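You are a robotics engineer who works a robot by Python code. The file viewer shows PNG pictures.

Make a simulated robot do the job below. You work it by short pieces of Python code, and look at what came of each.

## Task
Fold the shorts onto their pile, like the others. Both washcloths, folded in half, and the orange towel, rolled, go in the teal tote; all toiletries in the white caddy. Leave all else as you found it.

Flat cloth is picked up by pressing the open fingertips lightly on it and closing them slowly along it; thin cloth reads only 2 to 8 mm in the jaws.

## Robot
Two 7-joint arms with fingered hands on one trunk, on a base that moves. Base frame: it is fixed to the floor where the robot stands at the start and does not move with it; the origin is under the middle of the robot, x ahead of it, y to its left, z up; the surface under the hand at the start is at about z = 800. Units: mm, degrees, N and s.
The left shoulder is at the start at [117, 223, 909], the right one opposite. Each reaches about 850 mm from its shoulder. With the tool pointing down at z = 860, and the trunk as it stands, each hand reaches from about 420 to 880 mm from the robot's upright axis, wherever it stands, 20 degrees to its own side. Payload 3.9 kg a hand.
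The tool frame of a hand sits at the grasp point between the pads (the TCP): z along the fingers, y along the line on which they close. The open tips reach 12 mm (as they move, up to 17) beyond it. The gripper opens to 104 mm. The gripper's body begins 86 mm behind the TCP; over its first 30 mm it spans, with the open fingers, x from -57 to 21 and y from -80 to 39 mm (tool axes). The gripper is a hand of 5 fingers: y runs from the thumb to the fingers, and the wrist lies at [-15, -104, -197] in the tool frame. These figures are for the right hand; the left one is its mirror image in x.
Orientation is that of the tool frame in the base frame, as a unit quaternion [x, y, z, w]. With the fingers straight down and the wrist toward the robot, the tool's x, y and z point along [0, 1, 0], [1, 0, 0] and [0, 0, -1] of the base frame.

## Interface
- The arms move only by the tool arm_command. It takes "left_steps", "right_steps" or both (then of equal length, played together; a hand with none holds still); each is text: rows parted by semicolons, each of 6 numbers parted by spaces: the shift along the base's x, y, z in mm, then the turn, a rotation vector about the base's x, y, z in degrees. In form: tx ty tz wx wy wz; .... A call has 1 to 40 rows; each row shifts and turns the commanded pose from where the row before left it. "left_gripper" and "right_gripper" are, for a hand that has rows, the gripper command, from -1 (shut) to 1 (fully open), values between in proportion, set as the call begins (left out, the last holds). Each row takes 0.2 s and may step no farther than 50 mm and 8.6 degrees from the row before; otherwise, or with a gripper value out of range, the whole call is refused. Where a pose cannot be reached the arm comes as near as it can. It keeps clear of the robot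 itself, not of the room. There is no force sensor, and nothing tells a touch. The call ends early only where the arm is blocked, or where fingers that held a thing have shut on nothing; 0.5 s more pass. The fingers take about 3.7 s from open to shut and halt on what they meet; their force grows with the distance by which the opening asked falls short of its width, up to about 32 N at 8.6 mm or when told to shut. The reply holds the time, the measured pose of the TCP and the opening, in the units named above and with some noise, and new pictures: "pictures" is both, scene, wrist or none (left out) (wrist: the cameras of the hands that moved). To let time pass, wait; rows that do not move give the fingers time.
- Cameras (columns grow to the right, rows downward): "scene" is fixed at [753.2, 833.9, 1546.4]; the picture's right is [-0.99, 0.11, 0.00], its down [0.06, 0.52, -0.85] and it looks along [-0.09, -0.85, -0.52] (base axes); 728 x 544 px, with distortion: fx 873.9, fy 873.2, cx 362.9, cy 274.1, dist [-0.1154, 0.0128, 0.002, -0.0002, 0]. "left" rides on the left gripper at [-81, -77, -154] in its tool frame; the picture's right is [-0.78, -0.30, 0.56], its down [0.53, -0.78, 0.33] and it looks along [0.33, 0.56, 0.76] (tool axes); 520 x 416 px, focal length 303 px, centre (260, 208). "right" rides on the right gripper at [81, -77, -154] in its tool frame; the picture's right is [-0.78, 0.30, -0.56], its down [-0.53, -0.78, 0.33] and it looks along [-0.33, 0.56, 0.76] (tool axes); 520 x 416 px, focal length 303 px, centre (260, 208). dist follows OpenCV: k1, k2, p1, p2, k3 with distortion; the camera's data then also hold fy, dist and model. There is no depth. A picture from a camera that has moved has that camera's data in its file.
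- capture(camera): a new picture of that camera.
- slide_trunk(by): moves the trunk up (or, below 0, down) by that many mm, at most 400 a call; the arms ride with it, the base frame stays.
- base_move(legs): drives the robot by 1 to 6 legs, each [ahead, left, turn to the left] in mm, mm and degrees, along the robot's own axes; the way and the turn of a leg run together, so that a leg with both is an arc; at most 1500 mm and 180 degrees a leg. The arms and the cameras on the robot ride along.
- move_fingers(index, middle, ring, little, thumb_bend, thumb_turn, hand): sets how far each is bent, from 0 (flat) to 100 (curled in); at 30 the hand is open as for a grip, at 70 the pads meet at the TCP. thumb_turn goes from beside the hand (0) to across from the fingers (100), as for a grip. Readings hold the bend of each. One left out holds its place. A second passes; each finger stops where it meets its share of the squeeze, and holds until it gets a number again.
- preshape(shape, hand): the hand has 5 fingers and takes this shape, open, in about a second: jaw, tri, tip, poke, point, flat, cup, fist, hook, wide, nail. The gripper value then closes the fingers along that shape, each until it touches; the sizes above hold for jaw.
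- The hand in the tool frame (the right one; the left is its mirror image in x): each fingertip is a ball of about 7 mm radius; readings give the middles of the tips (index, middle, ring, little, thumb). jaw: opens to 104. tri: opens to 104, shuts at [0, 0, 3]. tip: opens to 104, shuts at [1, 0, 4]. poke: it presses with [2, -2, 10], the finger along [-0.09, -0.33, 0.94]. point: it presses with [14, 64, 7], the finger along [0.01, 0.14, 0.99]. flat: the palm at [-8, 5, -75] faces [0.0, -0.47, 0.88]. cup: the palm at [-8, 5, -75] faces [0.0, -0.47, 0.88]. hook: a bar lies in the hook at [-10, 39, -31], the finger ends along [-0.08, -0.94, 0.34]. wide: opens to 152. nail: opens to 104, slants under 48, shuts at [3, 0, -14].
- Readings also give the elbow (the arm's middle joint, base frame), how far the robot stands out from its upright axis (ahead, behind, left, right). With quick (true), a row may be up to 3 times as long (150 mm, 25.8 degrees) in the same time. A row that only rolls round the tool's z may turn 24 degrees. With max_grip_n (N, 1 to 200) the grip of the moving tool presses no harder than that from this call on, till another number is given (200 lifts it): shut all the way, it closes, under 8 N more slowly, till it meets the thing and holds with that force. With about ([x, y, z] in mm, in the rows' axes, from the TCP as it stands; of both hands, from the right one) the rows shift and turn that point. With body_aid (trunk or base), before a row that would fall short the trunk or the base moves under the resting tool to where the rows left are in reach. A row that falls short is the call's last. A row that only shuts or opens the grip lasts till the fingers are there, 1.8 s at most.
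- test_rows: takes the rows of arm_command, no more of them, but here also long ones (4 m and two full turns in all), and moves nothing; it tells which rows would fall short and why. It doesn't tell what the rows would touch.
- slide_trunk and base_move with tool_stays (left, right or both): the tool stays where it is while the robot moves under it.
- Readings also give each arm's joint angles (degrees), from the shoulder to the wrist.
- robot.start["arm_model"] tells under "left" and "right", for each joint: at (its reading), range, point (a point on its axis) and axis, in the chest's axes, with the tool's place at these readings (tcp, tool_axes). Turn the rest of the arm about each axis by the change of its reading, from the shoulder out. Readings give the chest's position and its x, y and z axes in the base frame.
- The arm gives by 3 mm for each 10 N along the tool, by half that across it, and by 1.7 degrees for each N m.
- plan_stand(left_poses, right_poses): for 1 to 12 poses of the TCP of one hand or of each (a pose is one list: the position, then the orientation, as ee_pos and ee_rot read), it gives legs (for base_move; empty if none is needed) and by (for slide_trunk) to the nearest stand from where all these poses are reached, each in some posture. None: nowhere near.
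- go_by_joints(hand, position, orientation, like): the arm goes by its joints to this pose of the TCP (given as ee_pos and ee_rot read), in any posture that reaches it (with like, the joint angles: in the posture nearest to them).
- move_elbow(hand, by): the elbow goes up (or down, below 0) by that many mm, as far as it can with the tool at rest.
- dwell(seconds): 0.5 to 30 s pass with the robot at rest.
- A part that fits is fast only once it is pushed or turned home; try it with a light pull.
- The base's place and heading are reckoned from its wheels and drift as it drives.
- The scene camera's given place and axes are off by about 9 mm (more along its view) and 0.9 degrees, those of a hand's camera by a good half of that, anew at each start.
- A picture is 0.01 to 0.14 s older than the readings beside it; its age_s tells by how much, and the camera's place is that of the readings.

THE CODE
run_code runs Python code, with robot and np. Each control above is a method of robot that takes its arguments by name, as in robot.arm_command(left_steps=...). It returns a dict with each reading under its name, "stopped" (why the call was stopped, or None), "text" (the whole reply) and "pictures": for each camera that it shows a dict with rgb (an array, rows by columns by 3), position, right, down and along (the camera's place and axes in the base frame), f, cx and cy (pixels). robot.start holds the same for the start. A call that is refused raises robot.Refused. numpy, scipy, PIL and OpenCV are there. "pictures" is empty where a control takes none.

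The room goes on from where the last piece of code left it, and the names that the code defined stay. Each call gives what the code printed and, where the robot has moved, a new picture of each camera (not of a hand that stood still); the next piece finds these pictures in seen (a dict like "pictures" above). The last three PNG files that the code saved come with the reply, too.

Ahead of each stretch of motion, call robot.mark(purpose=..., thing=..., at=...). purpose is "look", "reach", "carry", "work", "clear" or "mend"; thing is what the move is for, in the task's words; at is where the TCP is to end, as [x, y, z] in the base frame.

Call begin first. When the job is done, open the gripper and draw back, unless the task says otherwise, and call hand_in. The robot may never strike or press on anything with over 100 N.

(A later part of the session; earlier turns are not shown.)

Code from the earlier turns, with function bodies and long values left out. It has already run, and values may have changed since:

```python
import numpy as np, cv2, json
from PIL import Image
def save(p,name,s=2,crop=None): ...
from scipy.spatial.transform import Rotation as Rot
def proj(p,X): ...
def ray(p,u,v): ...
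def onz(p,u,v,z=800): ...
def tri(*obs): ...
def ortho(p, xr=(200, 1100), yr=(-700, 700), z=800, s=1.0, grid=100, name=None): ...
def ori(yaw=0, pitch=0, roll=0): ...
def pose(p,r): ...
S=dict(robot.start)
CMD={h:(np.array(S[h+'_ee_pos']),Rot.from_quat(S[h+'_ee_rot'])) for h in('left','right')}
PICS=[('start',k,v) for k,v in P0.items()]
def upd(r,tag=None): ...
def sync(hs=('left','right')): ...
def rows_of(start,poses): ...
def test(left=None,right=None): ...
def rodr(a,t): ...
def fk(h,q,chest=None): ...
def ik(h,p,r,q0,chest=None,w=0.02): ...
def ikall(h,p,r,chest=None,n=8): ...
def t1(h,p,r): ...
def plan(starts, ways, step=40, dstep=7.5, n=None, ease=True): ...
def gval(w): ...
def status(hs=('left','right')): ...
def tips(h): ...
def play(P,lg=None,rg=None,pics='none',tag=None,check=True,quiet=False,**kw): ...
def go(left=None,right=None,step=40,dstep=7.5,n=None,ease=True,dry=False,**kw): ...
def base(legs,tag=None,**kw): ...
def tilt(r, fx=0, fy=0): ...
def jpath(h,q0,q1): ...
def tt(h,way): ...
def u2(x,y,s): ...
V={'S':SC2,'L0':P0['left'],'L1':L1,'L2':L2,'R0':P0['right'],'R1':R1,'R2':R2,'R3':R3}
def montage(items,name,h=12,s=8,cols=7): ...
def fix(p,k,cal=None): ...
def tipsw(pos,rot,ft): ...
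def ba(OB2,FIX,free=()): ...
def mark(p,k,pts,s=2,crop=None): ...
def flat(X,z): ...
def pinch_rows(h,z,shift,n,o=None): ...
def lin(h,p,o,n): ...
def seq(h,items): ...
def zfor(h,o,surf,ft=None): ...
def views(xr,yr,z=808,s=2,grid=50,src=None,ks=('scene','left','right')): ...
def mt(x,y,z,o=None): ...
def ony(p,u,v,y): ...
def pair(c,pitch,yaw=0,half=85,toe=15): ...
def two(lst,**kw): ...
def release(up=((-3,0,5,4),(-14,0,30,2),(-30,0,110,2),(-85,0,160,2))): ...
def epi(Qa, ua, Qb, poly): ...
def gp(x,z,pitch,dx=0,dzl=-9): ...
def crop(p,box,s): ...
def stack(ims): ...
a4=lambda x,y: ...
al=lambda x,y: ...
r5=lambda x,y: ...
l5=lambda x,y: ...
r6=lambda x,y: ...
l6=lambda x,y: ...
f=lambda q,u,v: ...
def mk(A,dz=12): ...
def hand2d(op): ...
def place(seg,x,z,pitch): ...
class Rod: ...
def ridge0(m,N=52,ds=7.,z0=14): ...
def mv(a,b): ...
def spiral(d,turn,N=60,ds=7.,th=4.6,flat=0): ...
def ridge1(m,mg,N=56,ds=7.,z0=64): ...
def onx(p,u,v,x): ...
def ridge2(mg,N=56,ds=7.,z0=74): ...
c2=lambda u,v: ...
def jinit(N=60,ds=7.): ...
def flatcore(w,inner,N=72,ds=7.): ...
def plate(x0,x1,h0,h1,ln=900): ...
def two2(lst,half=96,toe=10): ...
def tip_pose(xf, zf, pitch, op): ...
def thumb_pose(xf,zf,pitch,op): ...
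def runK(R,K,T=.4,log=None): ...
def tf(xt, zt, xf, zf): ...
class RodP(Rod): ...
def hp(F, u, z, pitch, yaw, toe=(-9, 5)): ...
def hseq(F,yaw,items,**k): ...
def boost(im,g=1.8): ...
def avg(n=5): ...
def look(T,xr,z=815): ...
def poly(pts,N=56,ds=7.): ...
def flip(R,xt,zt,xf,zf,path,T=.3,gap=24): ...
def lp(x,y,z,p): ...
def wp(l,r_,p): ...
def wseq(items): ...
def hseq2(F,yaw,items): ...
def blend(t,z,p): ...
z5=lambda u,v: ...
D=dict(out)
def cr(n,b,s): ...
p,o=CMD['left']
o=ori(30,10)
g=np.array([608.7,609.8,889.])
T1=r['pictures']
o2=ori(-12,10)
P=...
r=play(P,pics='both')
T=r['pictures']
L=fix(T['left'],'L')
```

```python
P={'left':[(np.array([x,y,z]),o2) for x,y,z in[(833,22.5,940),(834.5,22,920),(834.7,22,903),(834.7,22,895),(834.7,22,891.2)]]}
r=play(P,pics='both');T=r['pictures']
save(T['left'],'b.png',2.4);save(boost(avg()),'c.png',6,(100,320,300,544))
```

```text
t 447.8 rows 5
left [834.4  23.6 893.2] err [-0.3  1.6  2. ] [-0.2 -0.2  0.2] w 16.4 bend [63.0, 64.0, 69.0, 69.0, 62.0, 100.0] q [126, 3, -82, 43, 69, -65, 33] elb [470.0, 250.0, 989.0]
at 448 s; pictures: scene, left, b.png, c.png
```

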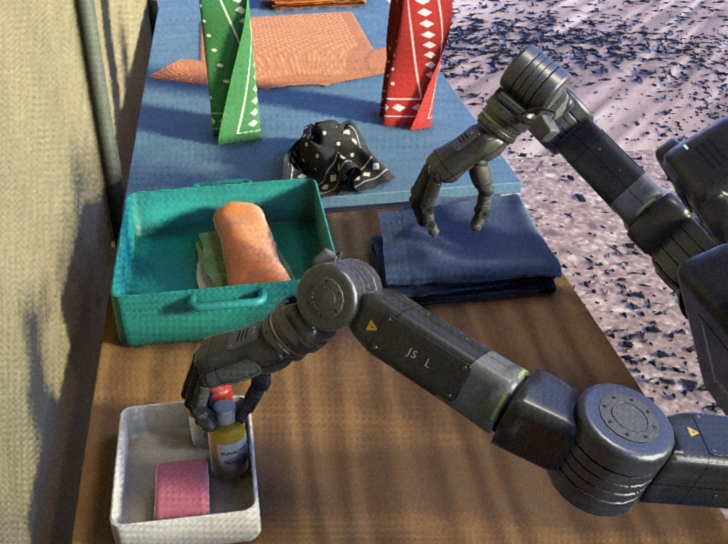

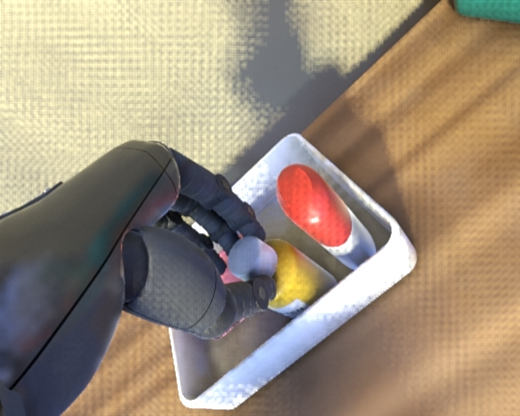

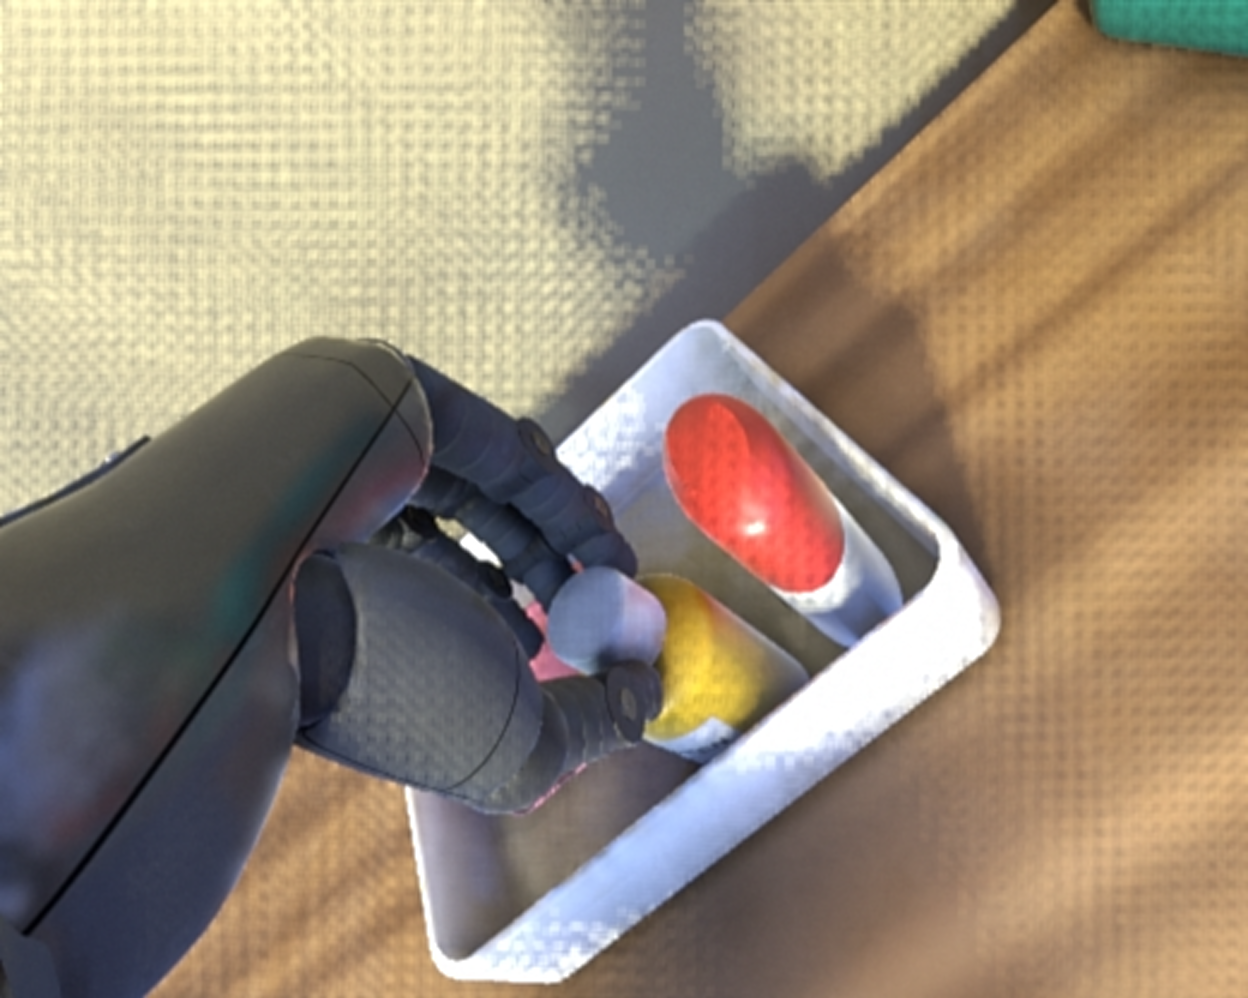

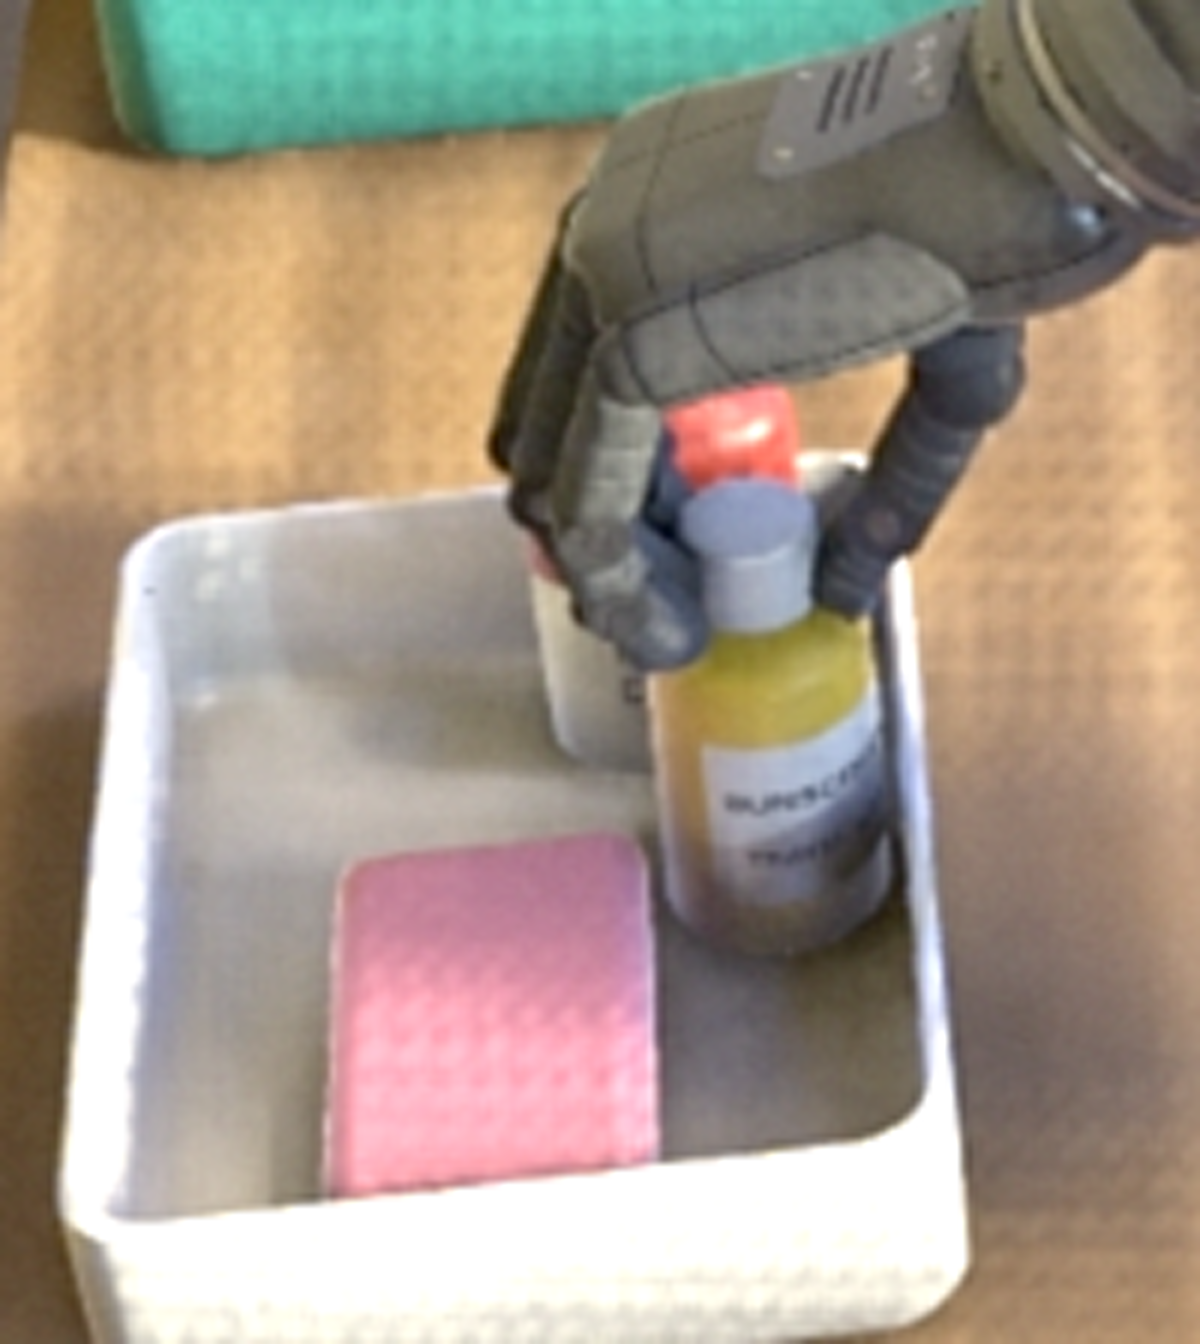

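```python
robot.mark(purpose='clear',thing='sunscreen (toiletries)',at=[831,26,935])
p,o_=CMD['left']
r=play({'left':[(p+[0,0,1.5],o_)]*4+[(p+[0,0,8],o_),(p+[-1,1,24],o_),(p+[-4,4,46],o_)]},lg=52)
g=np.array([751,678.5,888.])-Rot.from_euler('z',33,degrees=True).apply([.9,2,0]);o=ori(33,11)
robot.mark(purpose='reach',thing='purple bottle (toiletries)',at=g.round().tolist())
P=go(left=[((822,110,955),ori(-5,10)),((785,400,960),ori(15,11)),(g+[-8,-20,56],ori(31,12)),(g+[-3,-2,36],ori(33,12))],step=48,dry=True)
r=play(P,pics='both');T=r['pictures']
L=fix(T['left'],'L')
Image.fromarray(np.hstack([ortho(L,(710,790),(640,720),z=z,s=8,grid=10) for z in(800,895)])).save('a.png')
print(g)
```

```text
t 449.6 rows 7
left [830.2  27.5 937.9] err [-0.5  1.5  0.7] [-0.2  0.2  0.1] w 51.2 bend [50.0, 50.0, 50.0, 50.0, 50.0, 100.0] q [129, 0, -79, 37, 71, -68, 28] elb [463.0, 236.0, 1011.0]
every row is in reach
left fingertips at the last pose, as now bent (base frame): [[780.0, 689.0, 927.0], [770.0, 703.0, 927.0], [762.0, 716.0, 931.0], [752.0, 729.0, 943.0], [721.0, 658.0, 914.0]]
t 453.9 rows 16
left [749.3 675.  924.5] err [1.  0.7 0.5] [ 0.1  0.1 -0.2] w 51.2 bend [50.0, 50.0, 50.0, 50.0, 50.0, 100.0] q [131, 52, -81, 35, 65, -66, 15] elb [358.0, 502.0, 984.0]
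[751.33447456 676.33248373 888.        ]
at 454 s; pictures: scene, left, a.png
```

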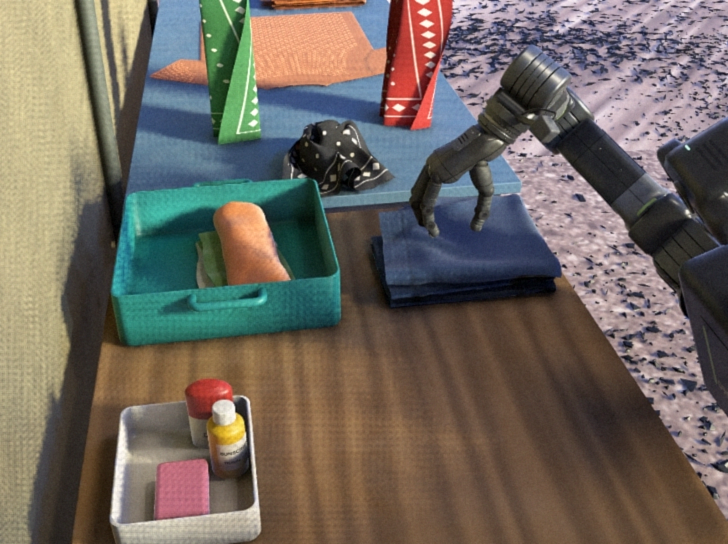

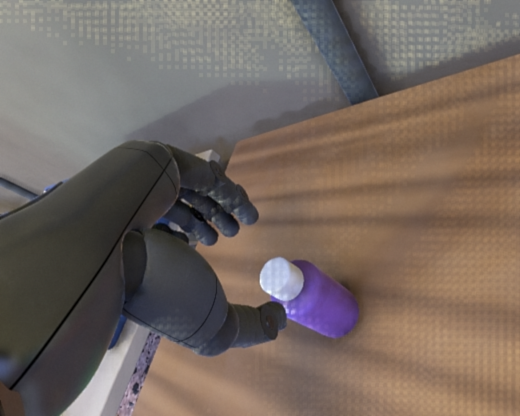

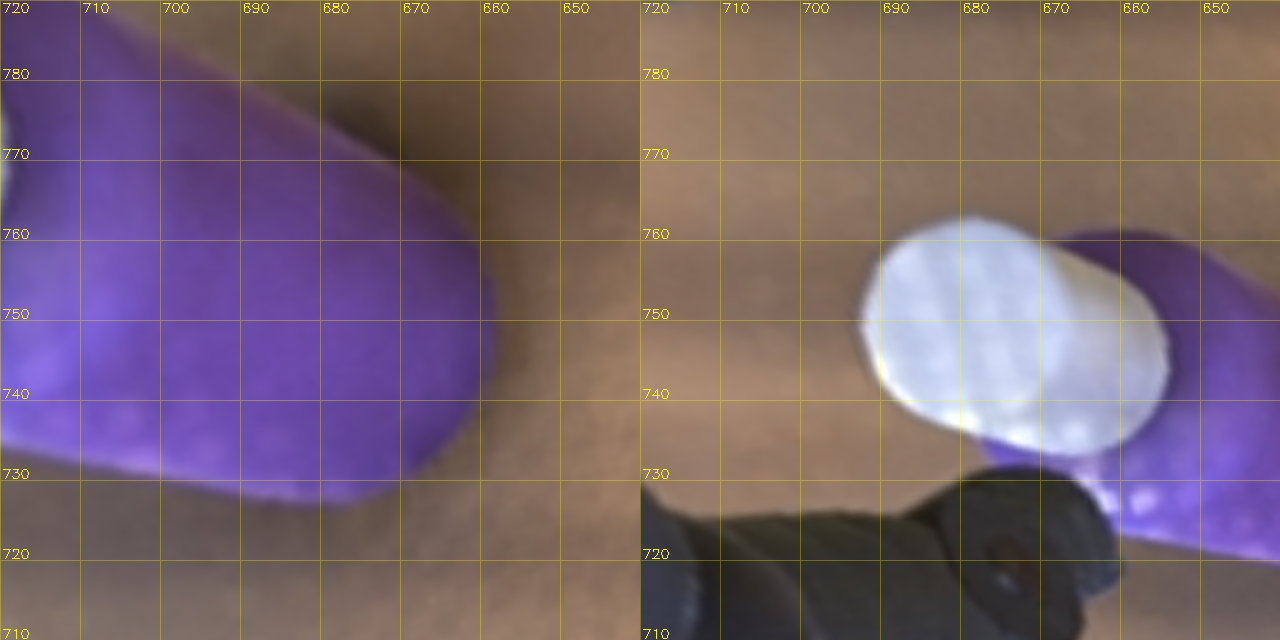

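```python
g=np.array([749.3,676.4,887.5])
r=play({'left':[(g+[0,-.5,24],ori(33,11.6)),(g+[0,0,8],ori(33,11.2)),(g,o)]},quiet=True)
r=play({'left':[(g,o)]},lg=0,max_grip_n=14,pics='wrist');T1=r['pictures']
print(tips('left').round(1))
assert 12<S['left_width']<30
robot.mark(purpose='carry',thing='purple bottle (toiletries)',at=[834,92,892])
o2=ori(-9,11)
P=go(left=[(g+[-1,-2,22],o),(g+[2,-75,64],ori(28,11)),((800,340,962),ori(8,11)),((829,135,960),ori(-6,11)),((833,93,950),o2)],step=46,dry=True)
r=play(P,pics='both');T=r['pictures']
L=fix(T['left'],'L')
save(np.hstack([T1['left']['rgb'],T['left']['rgb']]),'b.png',1.5)
ortho(L,(780,990),(-90,190),z=858,s=3,grid=10,name='a.png')
```

```text
t 456.9 rows 1
left [749.9 677.6 887.7] err [0.6 1.2 0.2] [-0.4  0.1 -0.2] w 16.8 bend [64.0, 64.0, 70.0, 69.0, 61.0, 100.0] q [127, 54, -80, 38, 65, -64, 16] elb [354.0, 510.0, 966.0]
[[766.7 680.5 887.2]
 [755.8 694.2 886.4]
 [741.8 704.7 888.4]
 [732.9 717.7 901.2]
 [734.8 667.8 881.2]]
every row is in reach
left fingertips at the last pose, as now bent (base frame): [[846.0, 85.0, 949.0], [849.0, 103.0, 949.0], [845.0, 120.0, 952.0], [847.0, 136.0, 964.0], [815.0, 97.0, 944.0]]
t 461.1 rows 15
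left [832.8  94.5 951. ] err [-0.2  1.5  1. ] [-0.   0.   0.1] w 16.4 bend [64.0, 64.0, 70.0, 69.0, 61.0, 100.0] q [130, 10, -80, 46, 71, -69, 30] elb [461.0, 292.0, 1016.0]
at 461 s; pictures: scene, left, b.png, a.png
```

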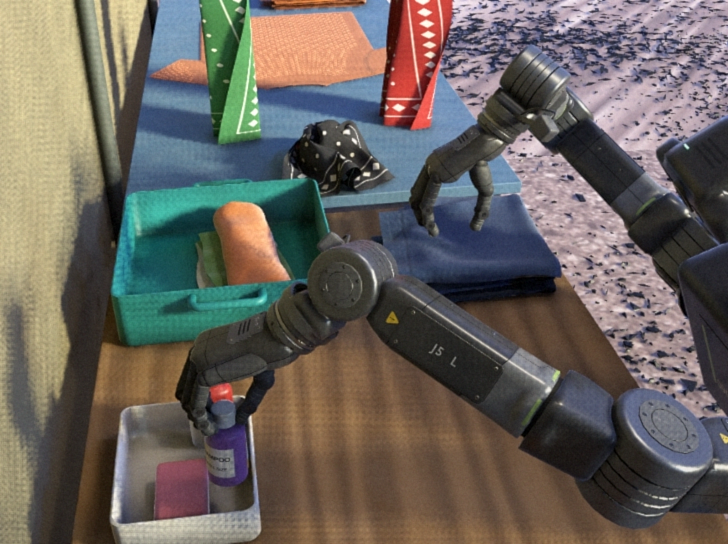

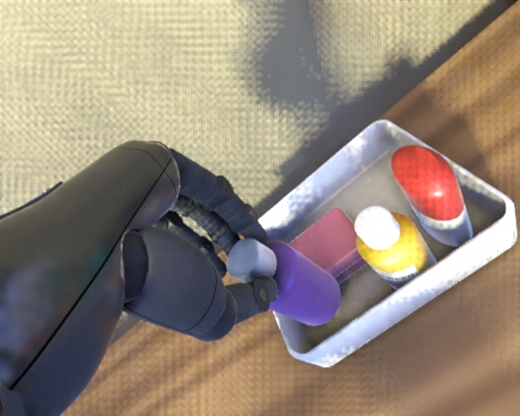

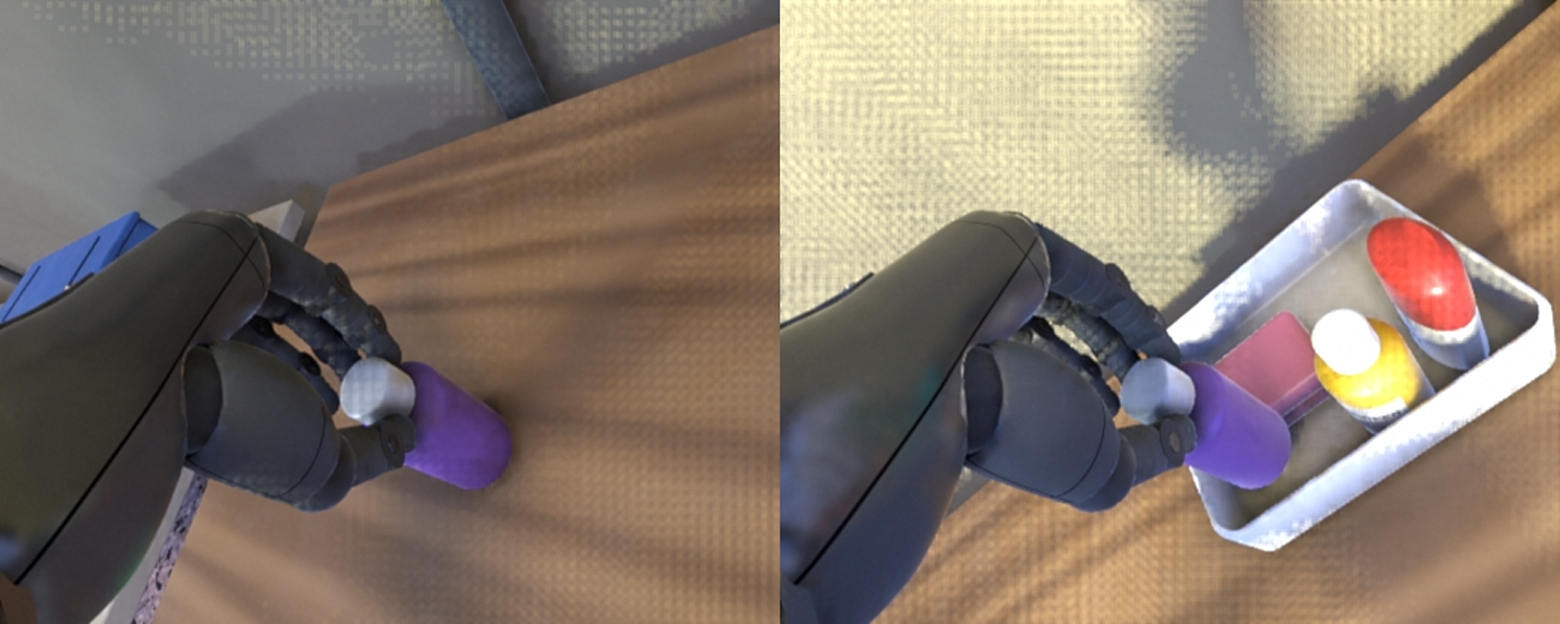

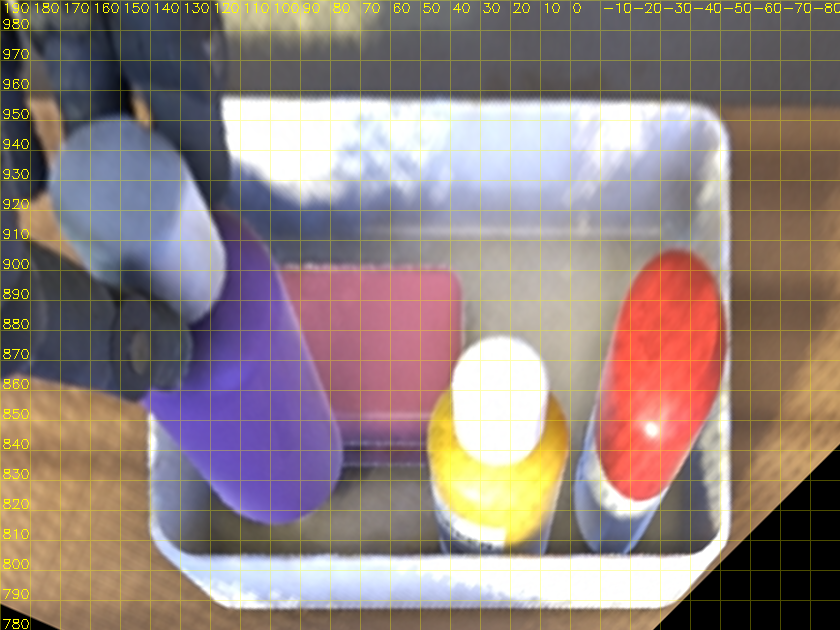

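```python
P={'left':[(np.array([833,93,z]),o2) for z in(938,920,903,895,890.6)]}
r=play(P,pics='both');T=r['pictures']
save(T['left'],'b.png',2.4);save(boost(avg()),'c.png',6,(100,340,300,544))
```

```text
t 462.4 rows 5
left [833.1  95.1 893. ] err [0.1 2.1 2.4] [ 0.  -0.1  0.1] w 16.4 bend [64.0, 64.0, 70.0, 69.0, 61.0, 100.0] q [125, 14, -82, 55, 66, -66, 36] elb [466.0, 315.0, 984.0]
at 462 s; pictures: scene, left, b.png, c.png
```

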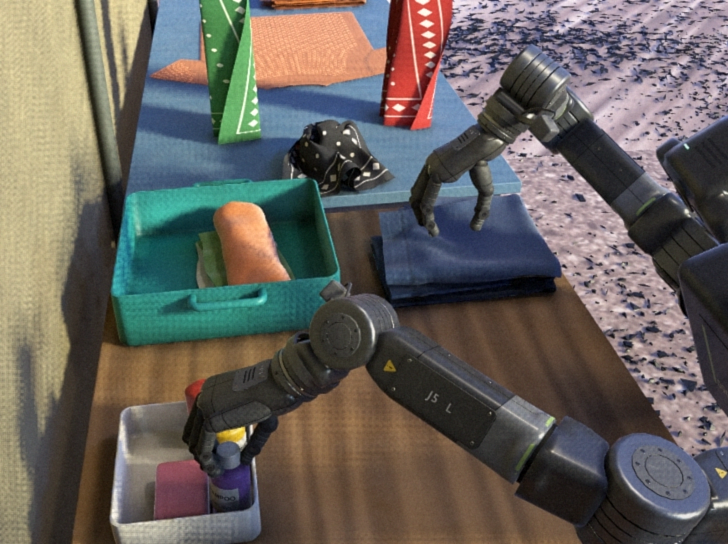

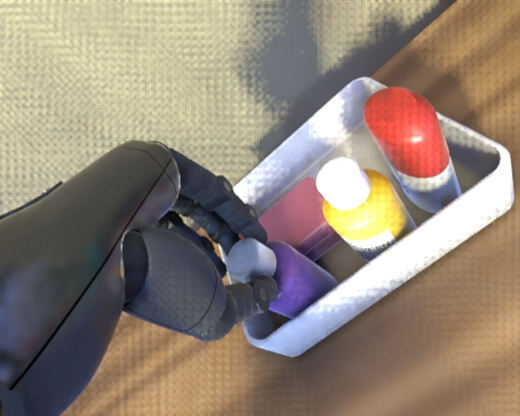

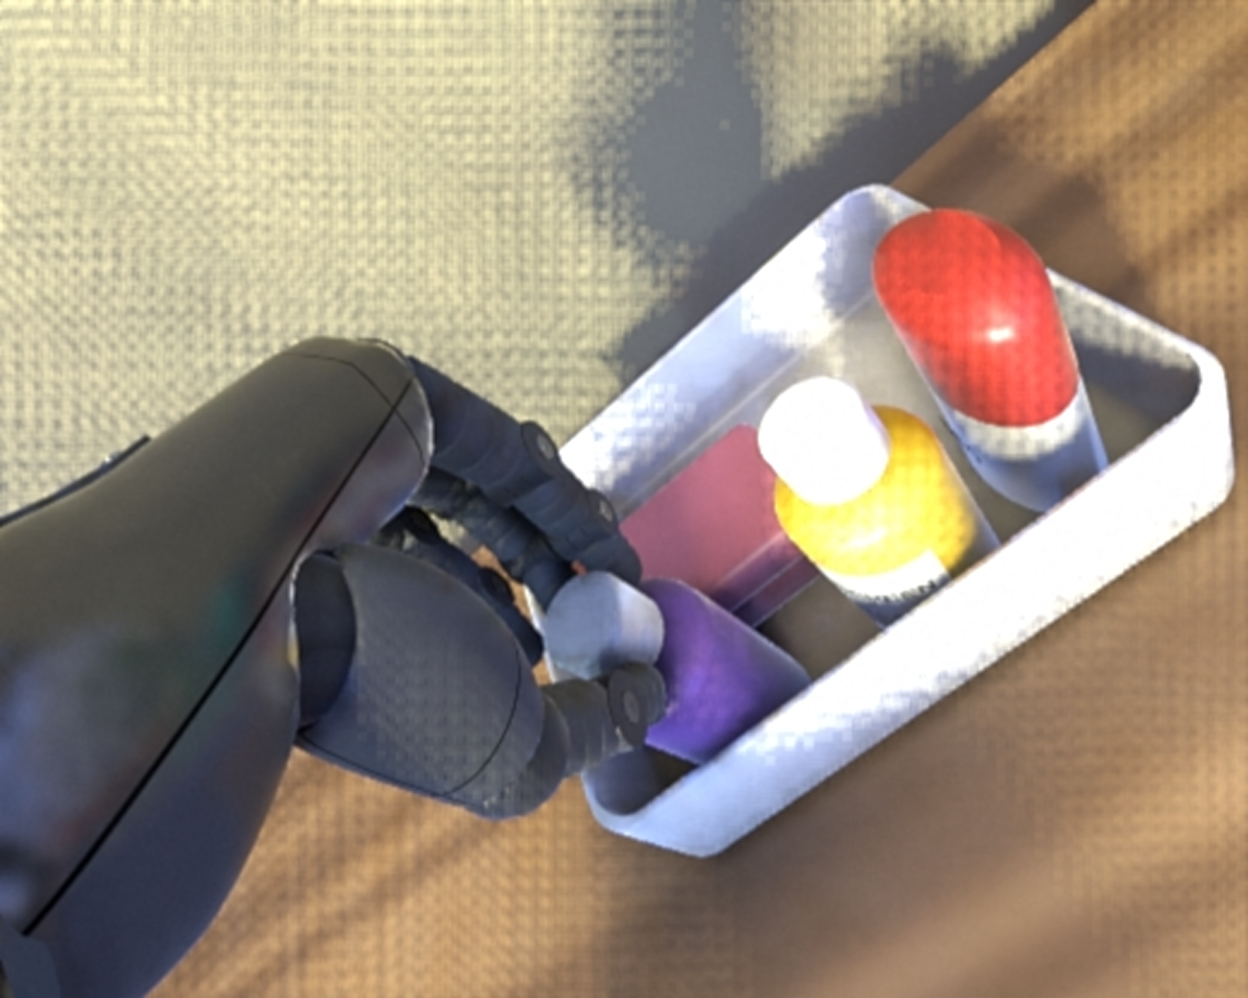

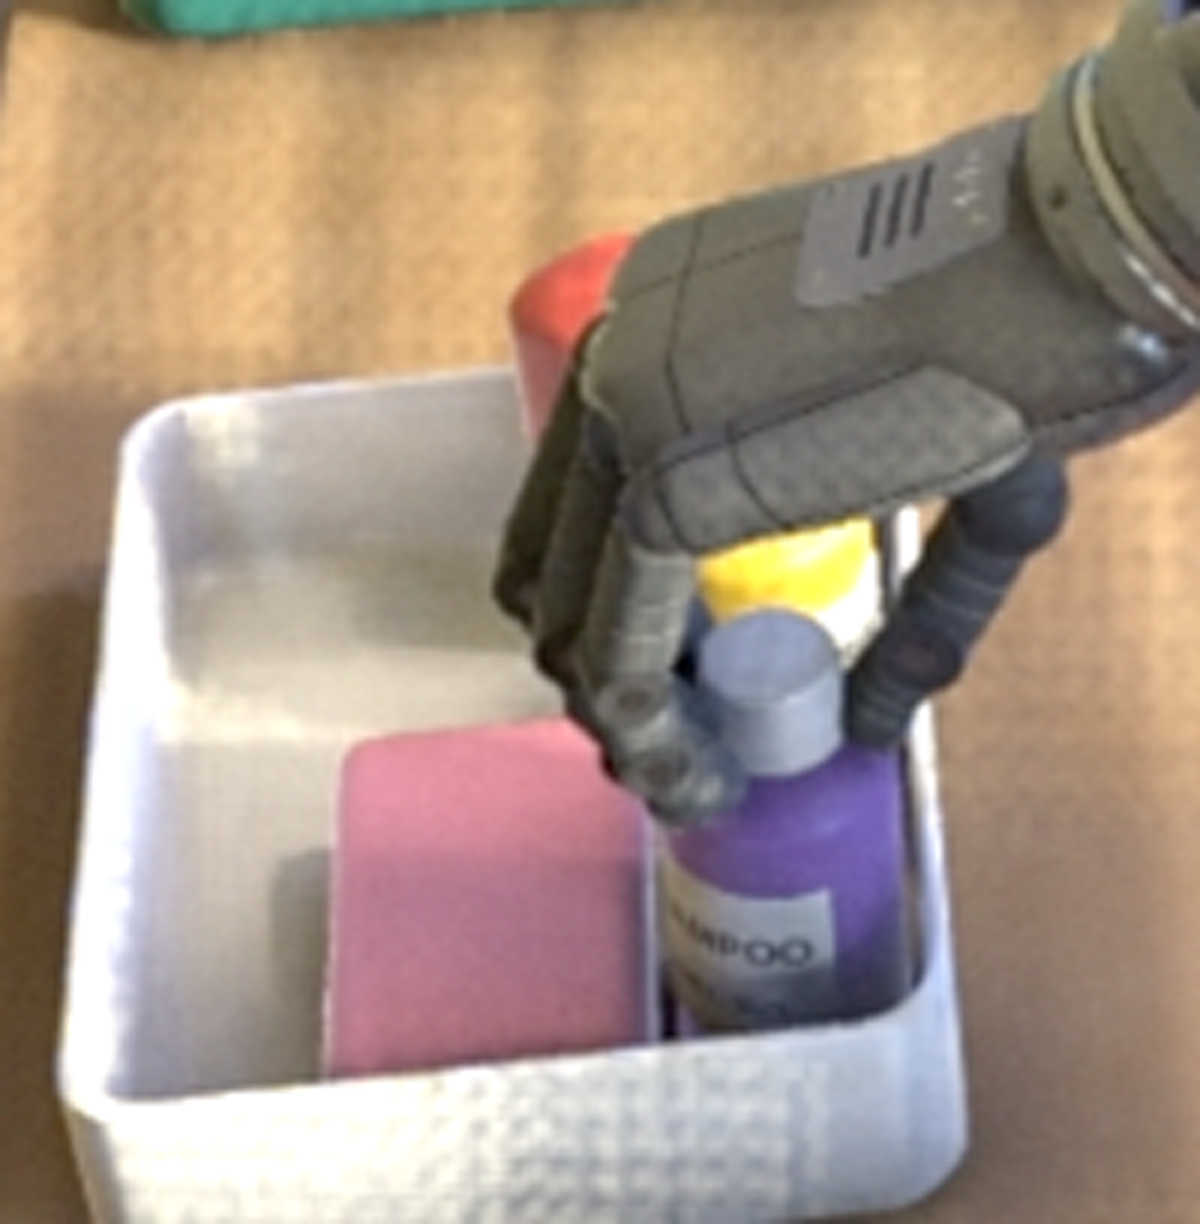

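```python
robot.mark(purpose='clear',thing='purple bottle (toiletries)',at=[540,340,1020])
p,o_=CMD['left']
r=play({'left':[(p+[0,0,1.8],o_)]*4+[(p+[0,0,8],o_),(p+[-1,1,24],o_),(p+[-4,4,48],o_)]},lg=52,quiet=True)
pr,orr=CMD['right']
r=go(left=[((800,130,975),ori(-6,9)),((540,340,1020),ori(0,0))],right=[(pr,orr),(pr,orr)],lg=104,rg=104,step=46,pics='both');T=r['pictures']
im=avg(8);save(im,'a.png',2)
save(np.hstack([T['left']['rgb'],T['right']['rgb']]),'b.png',1.5)
s0=robot.start['pictures']['scene']['rgb'] if 'scene' in robot.start['pictures'] else V['S']['rgb']
Image.fromarray(np.hstack([s0,im])).save('c.png')
```

```text
t 467.8 rows 11
left [ 540.4  341.2 1021.4] err [0.4 1.2 1.4] [ 0.   0.2 -0. ] w 97.2 bend [31.0, 30.0, 30.0, 31.0, 34.0, 97.0] q [145, 60, -70, 101, 91, -107, 41] elb [301.0, 532.0, 1012.0]
right [ 510.2 -217.5  979.4] err [-0.2  0.9  0.4] [-0.2 -0.1  0.2] w 101.6 bend [31.0, 30.0, 30.0, 30.0, 30.0, 97.0] q [154, 60, -84, 115, 96, -98, 54] elb [278.0, -465.0, 1029.0]
at 474 s; pictures: scene, right, left, a.png, b.png, c.png
```

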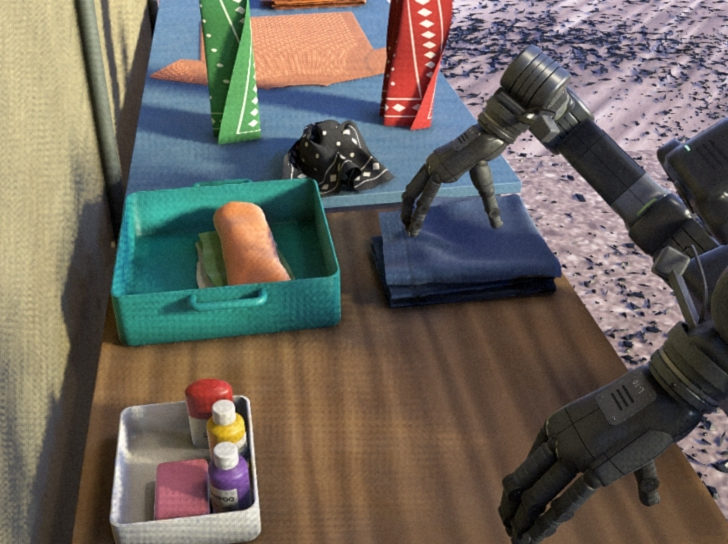

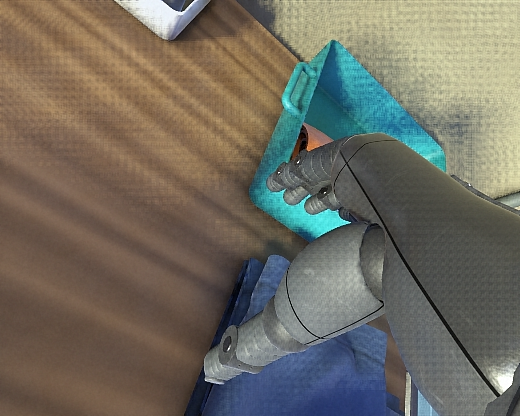

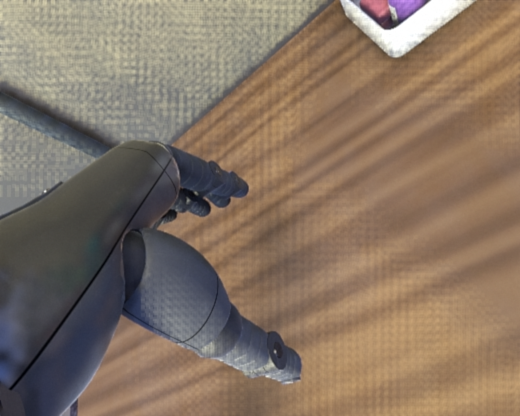

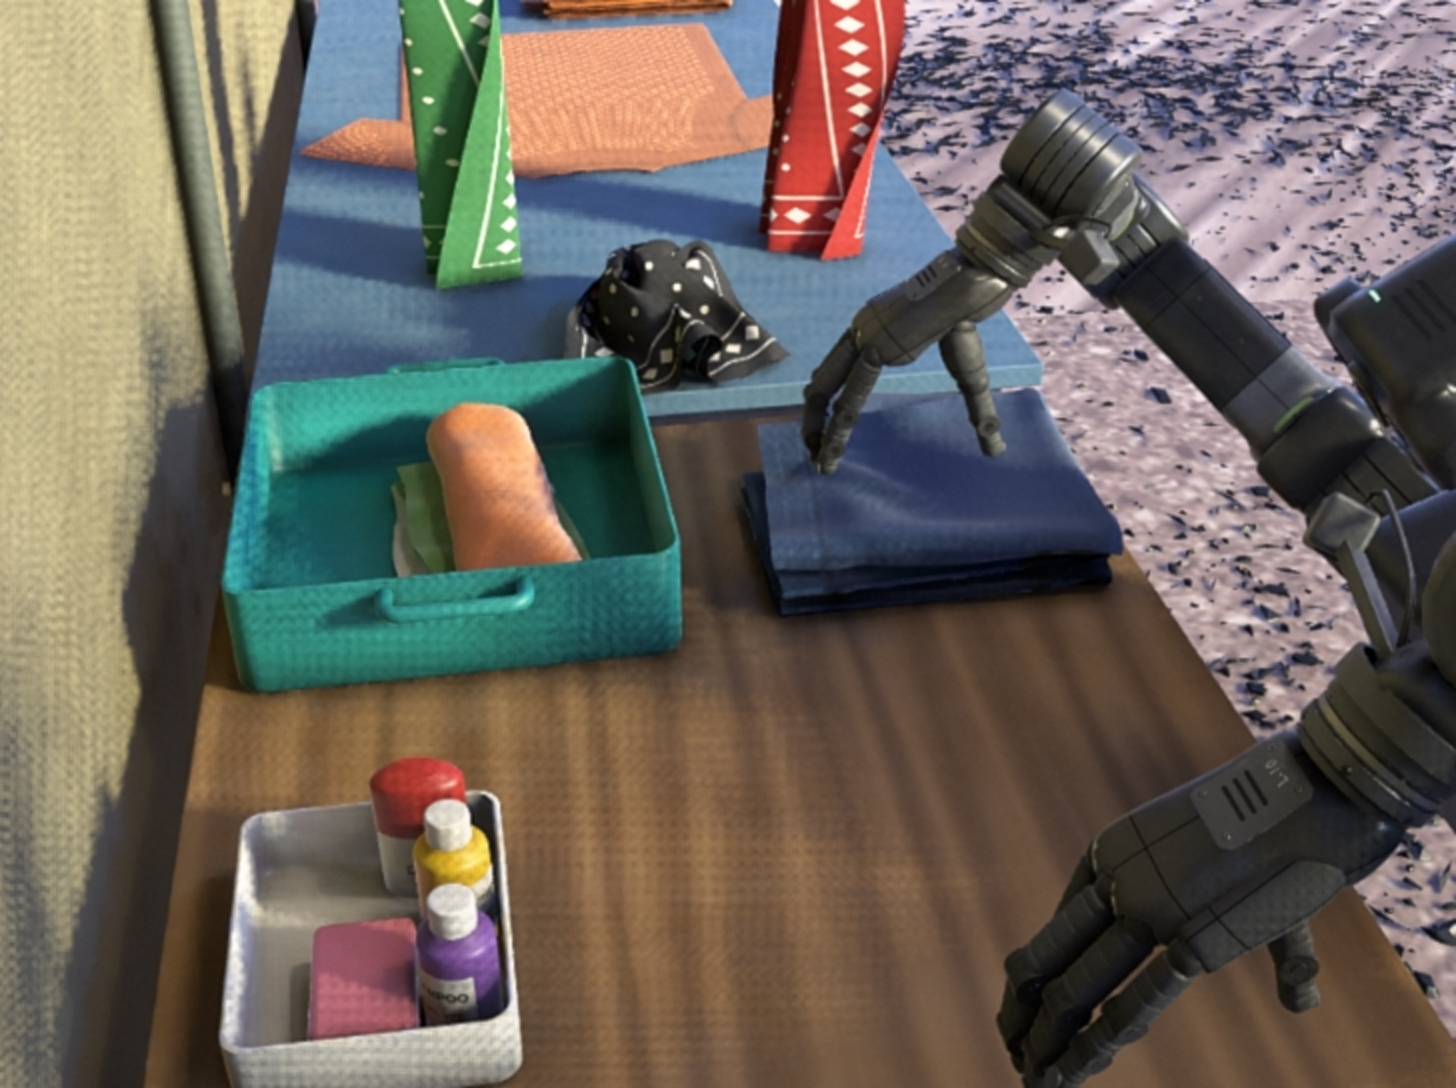

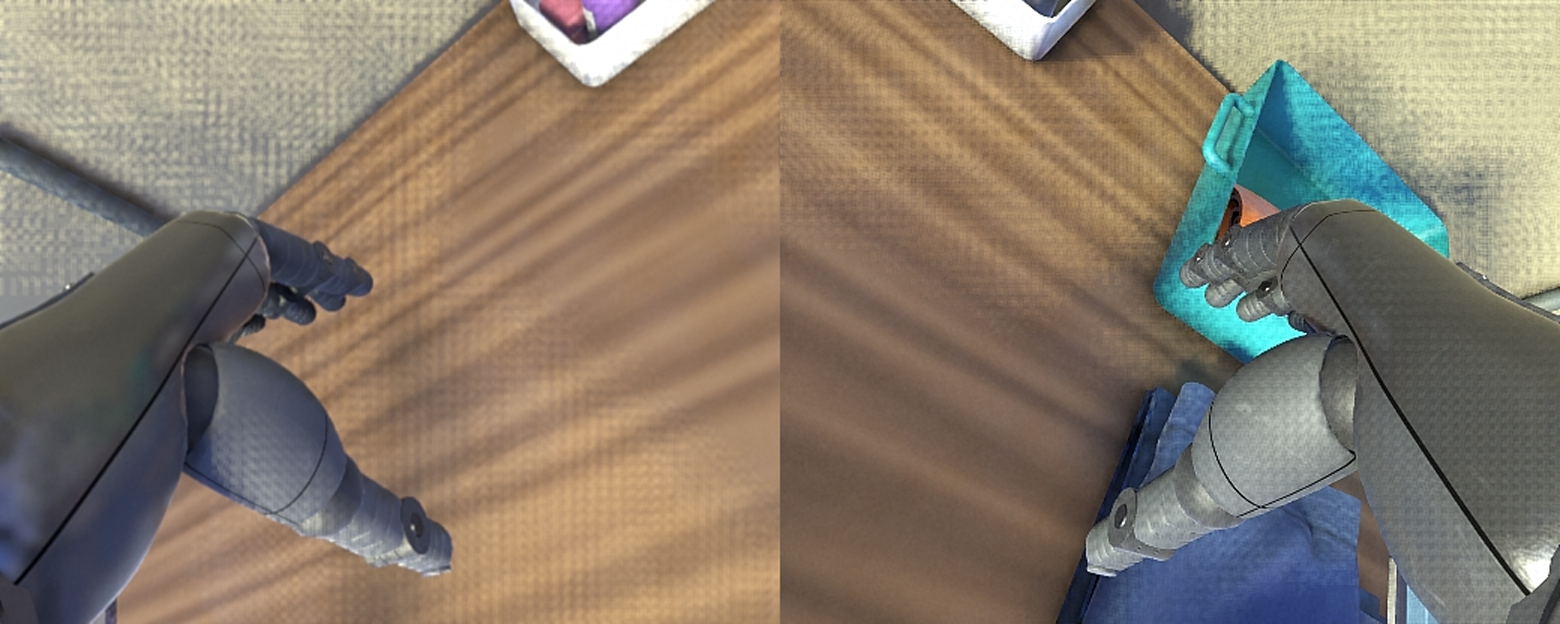

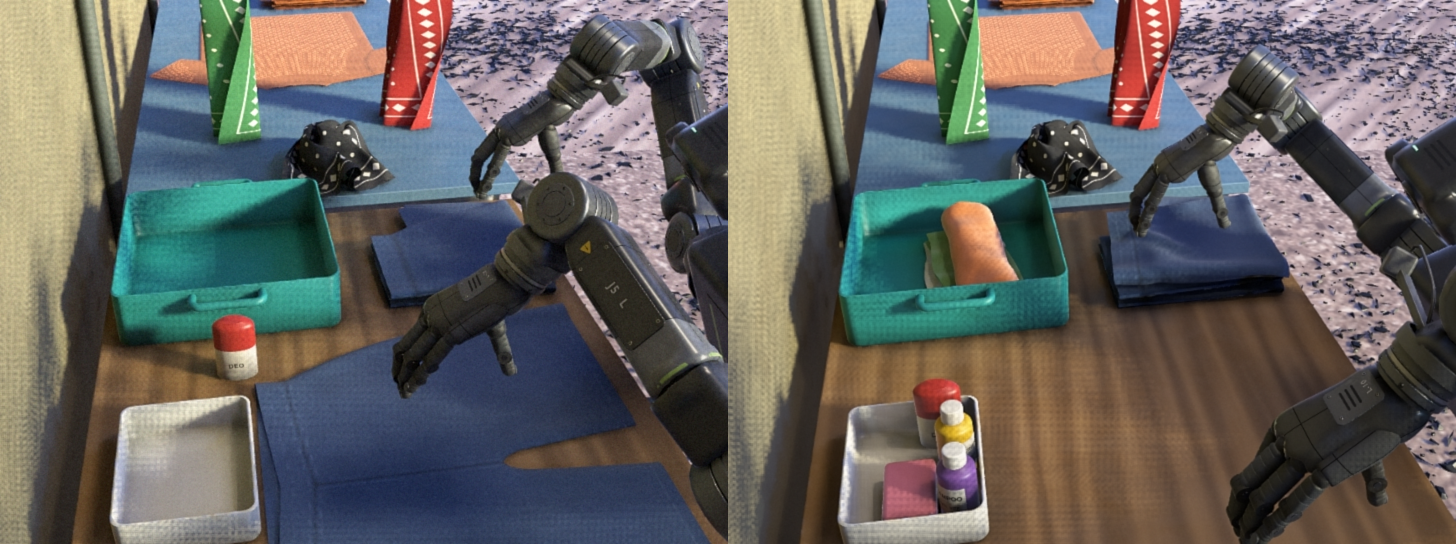

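```python
mL=np.ones((416,520),np.uint8)*255
cv2.fillPoly(mL,[np.array([(0,200),(120,135),(175,138),(262,180),(265,250),(305,330),(305,388),(200,365),(122,325),(60,416),(0,416)])],0)
lp_=[v for t,k,v in PICS if k=='left']
sel=[D['80None'],D['78None']]+lp_[-22:]
xr,yr=(260,1020),(130,1000)
acc=None
for p in sel:
    q=fix(p,'L');im=ortho(q,xr,yr,z=800,s=1.2,grid=0)
    hsv=cv2.cvtColor(p['rgb'],cv2.COLOR_RGB2HSV)
    wood=((hsv[...,0]>=5)&(hsv[...,0]<=20)&(hsv[...,1]>40)&(hsv[...,1]<165)&(hsv[...,2]>50)).astype(np.uint8)*255
    wood=cv2.medianBlur(wood,5)&mL
    q2=dict(q);q2['rgb']=np.dstack([wood]*3);m=ortho(q2,xr,yr,z=800,s=1.2,grid=0)[...,0]>250
    if acc is None: acc=np.zeros_like(im);acc[:]=(255,0,255)
    acc[m]=im[m]
Image.fromarray(acc).save('a.png')
```

```text
at 474 s; pictures: a.png
```

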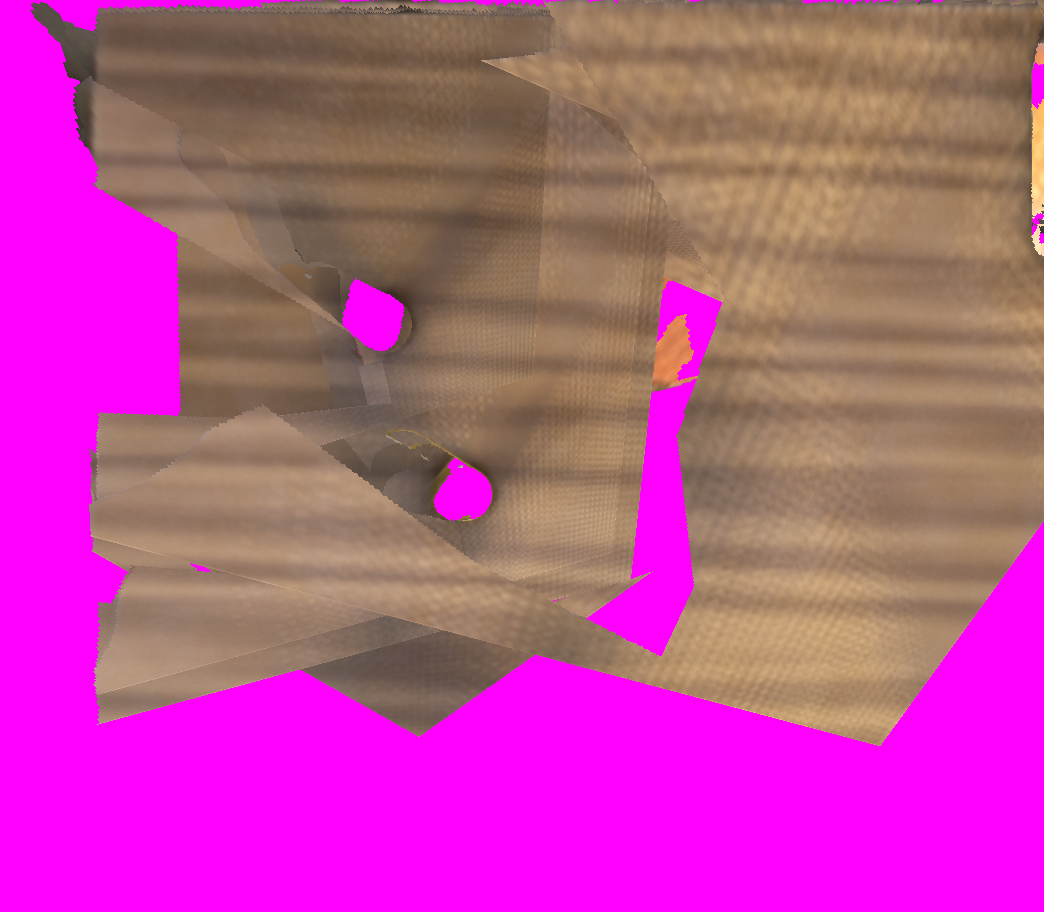

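```python
acc2=acc.copy()
for t,k,p in PICS[::-1]+[(None,'left' if n[0]=='L' else 'right',v) for n,v in V.items() if n!='S']:
    if k=='scene': continue
    q=fix(p,k);mm=mL if k=='left' else np.ascontiguousarray(mL[:,::-1])
    hsv=cv2.cvtColor(p['rgb'],cv2.COLOR_RGB2HSV)
    wood=((hsv[...,0]>=3)&(hsv[...,0]<=20)&(hsv[...,1]>40)&(hsv[...,1]<150)&(hsv[...,2]>50)).astype(np.uint8)*255
    wood=cv2.medianBlur(wood,5)&mm
    q2=dict(q);q2['rgb']=np.dstack([wood]*3);m=ortho(q2,xr,yr,z=800,s=1.2,grid=0)[...,0]>250
    m&=(acc2==(255,0,255)).all(-1)
    if m.any(): acc2[m]=ortho(q,xr,yr,z=800,s=1.2,grid=0)[m]
Image.fromarray(acc2).save('a.png')
idx=[i for i,(t,k,v) in enumerate(PICS) if k in('left','right') and 58<i<100 and v['position'][1]>300]
ims=[cv2.resize(PICS[i][2]['rgb'],None,fx=.75,fy=.75) for i in idx[:16]]
while len(ims)%4: ims.append(np.zeros_like(ims[0]))
Image.fromarray(np.vstack([np.hstack(ims[i:i+4]) for i in range(0,len(ims),4)])).save('b.png')
```

```text
at 474 s; pictures: a.png, b.png
```

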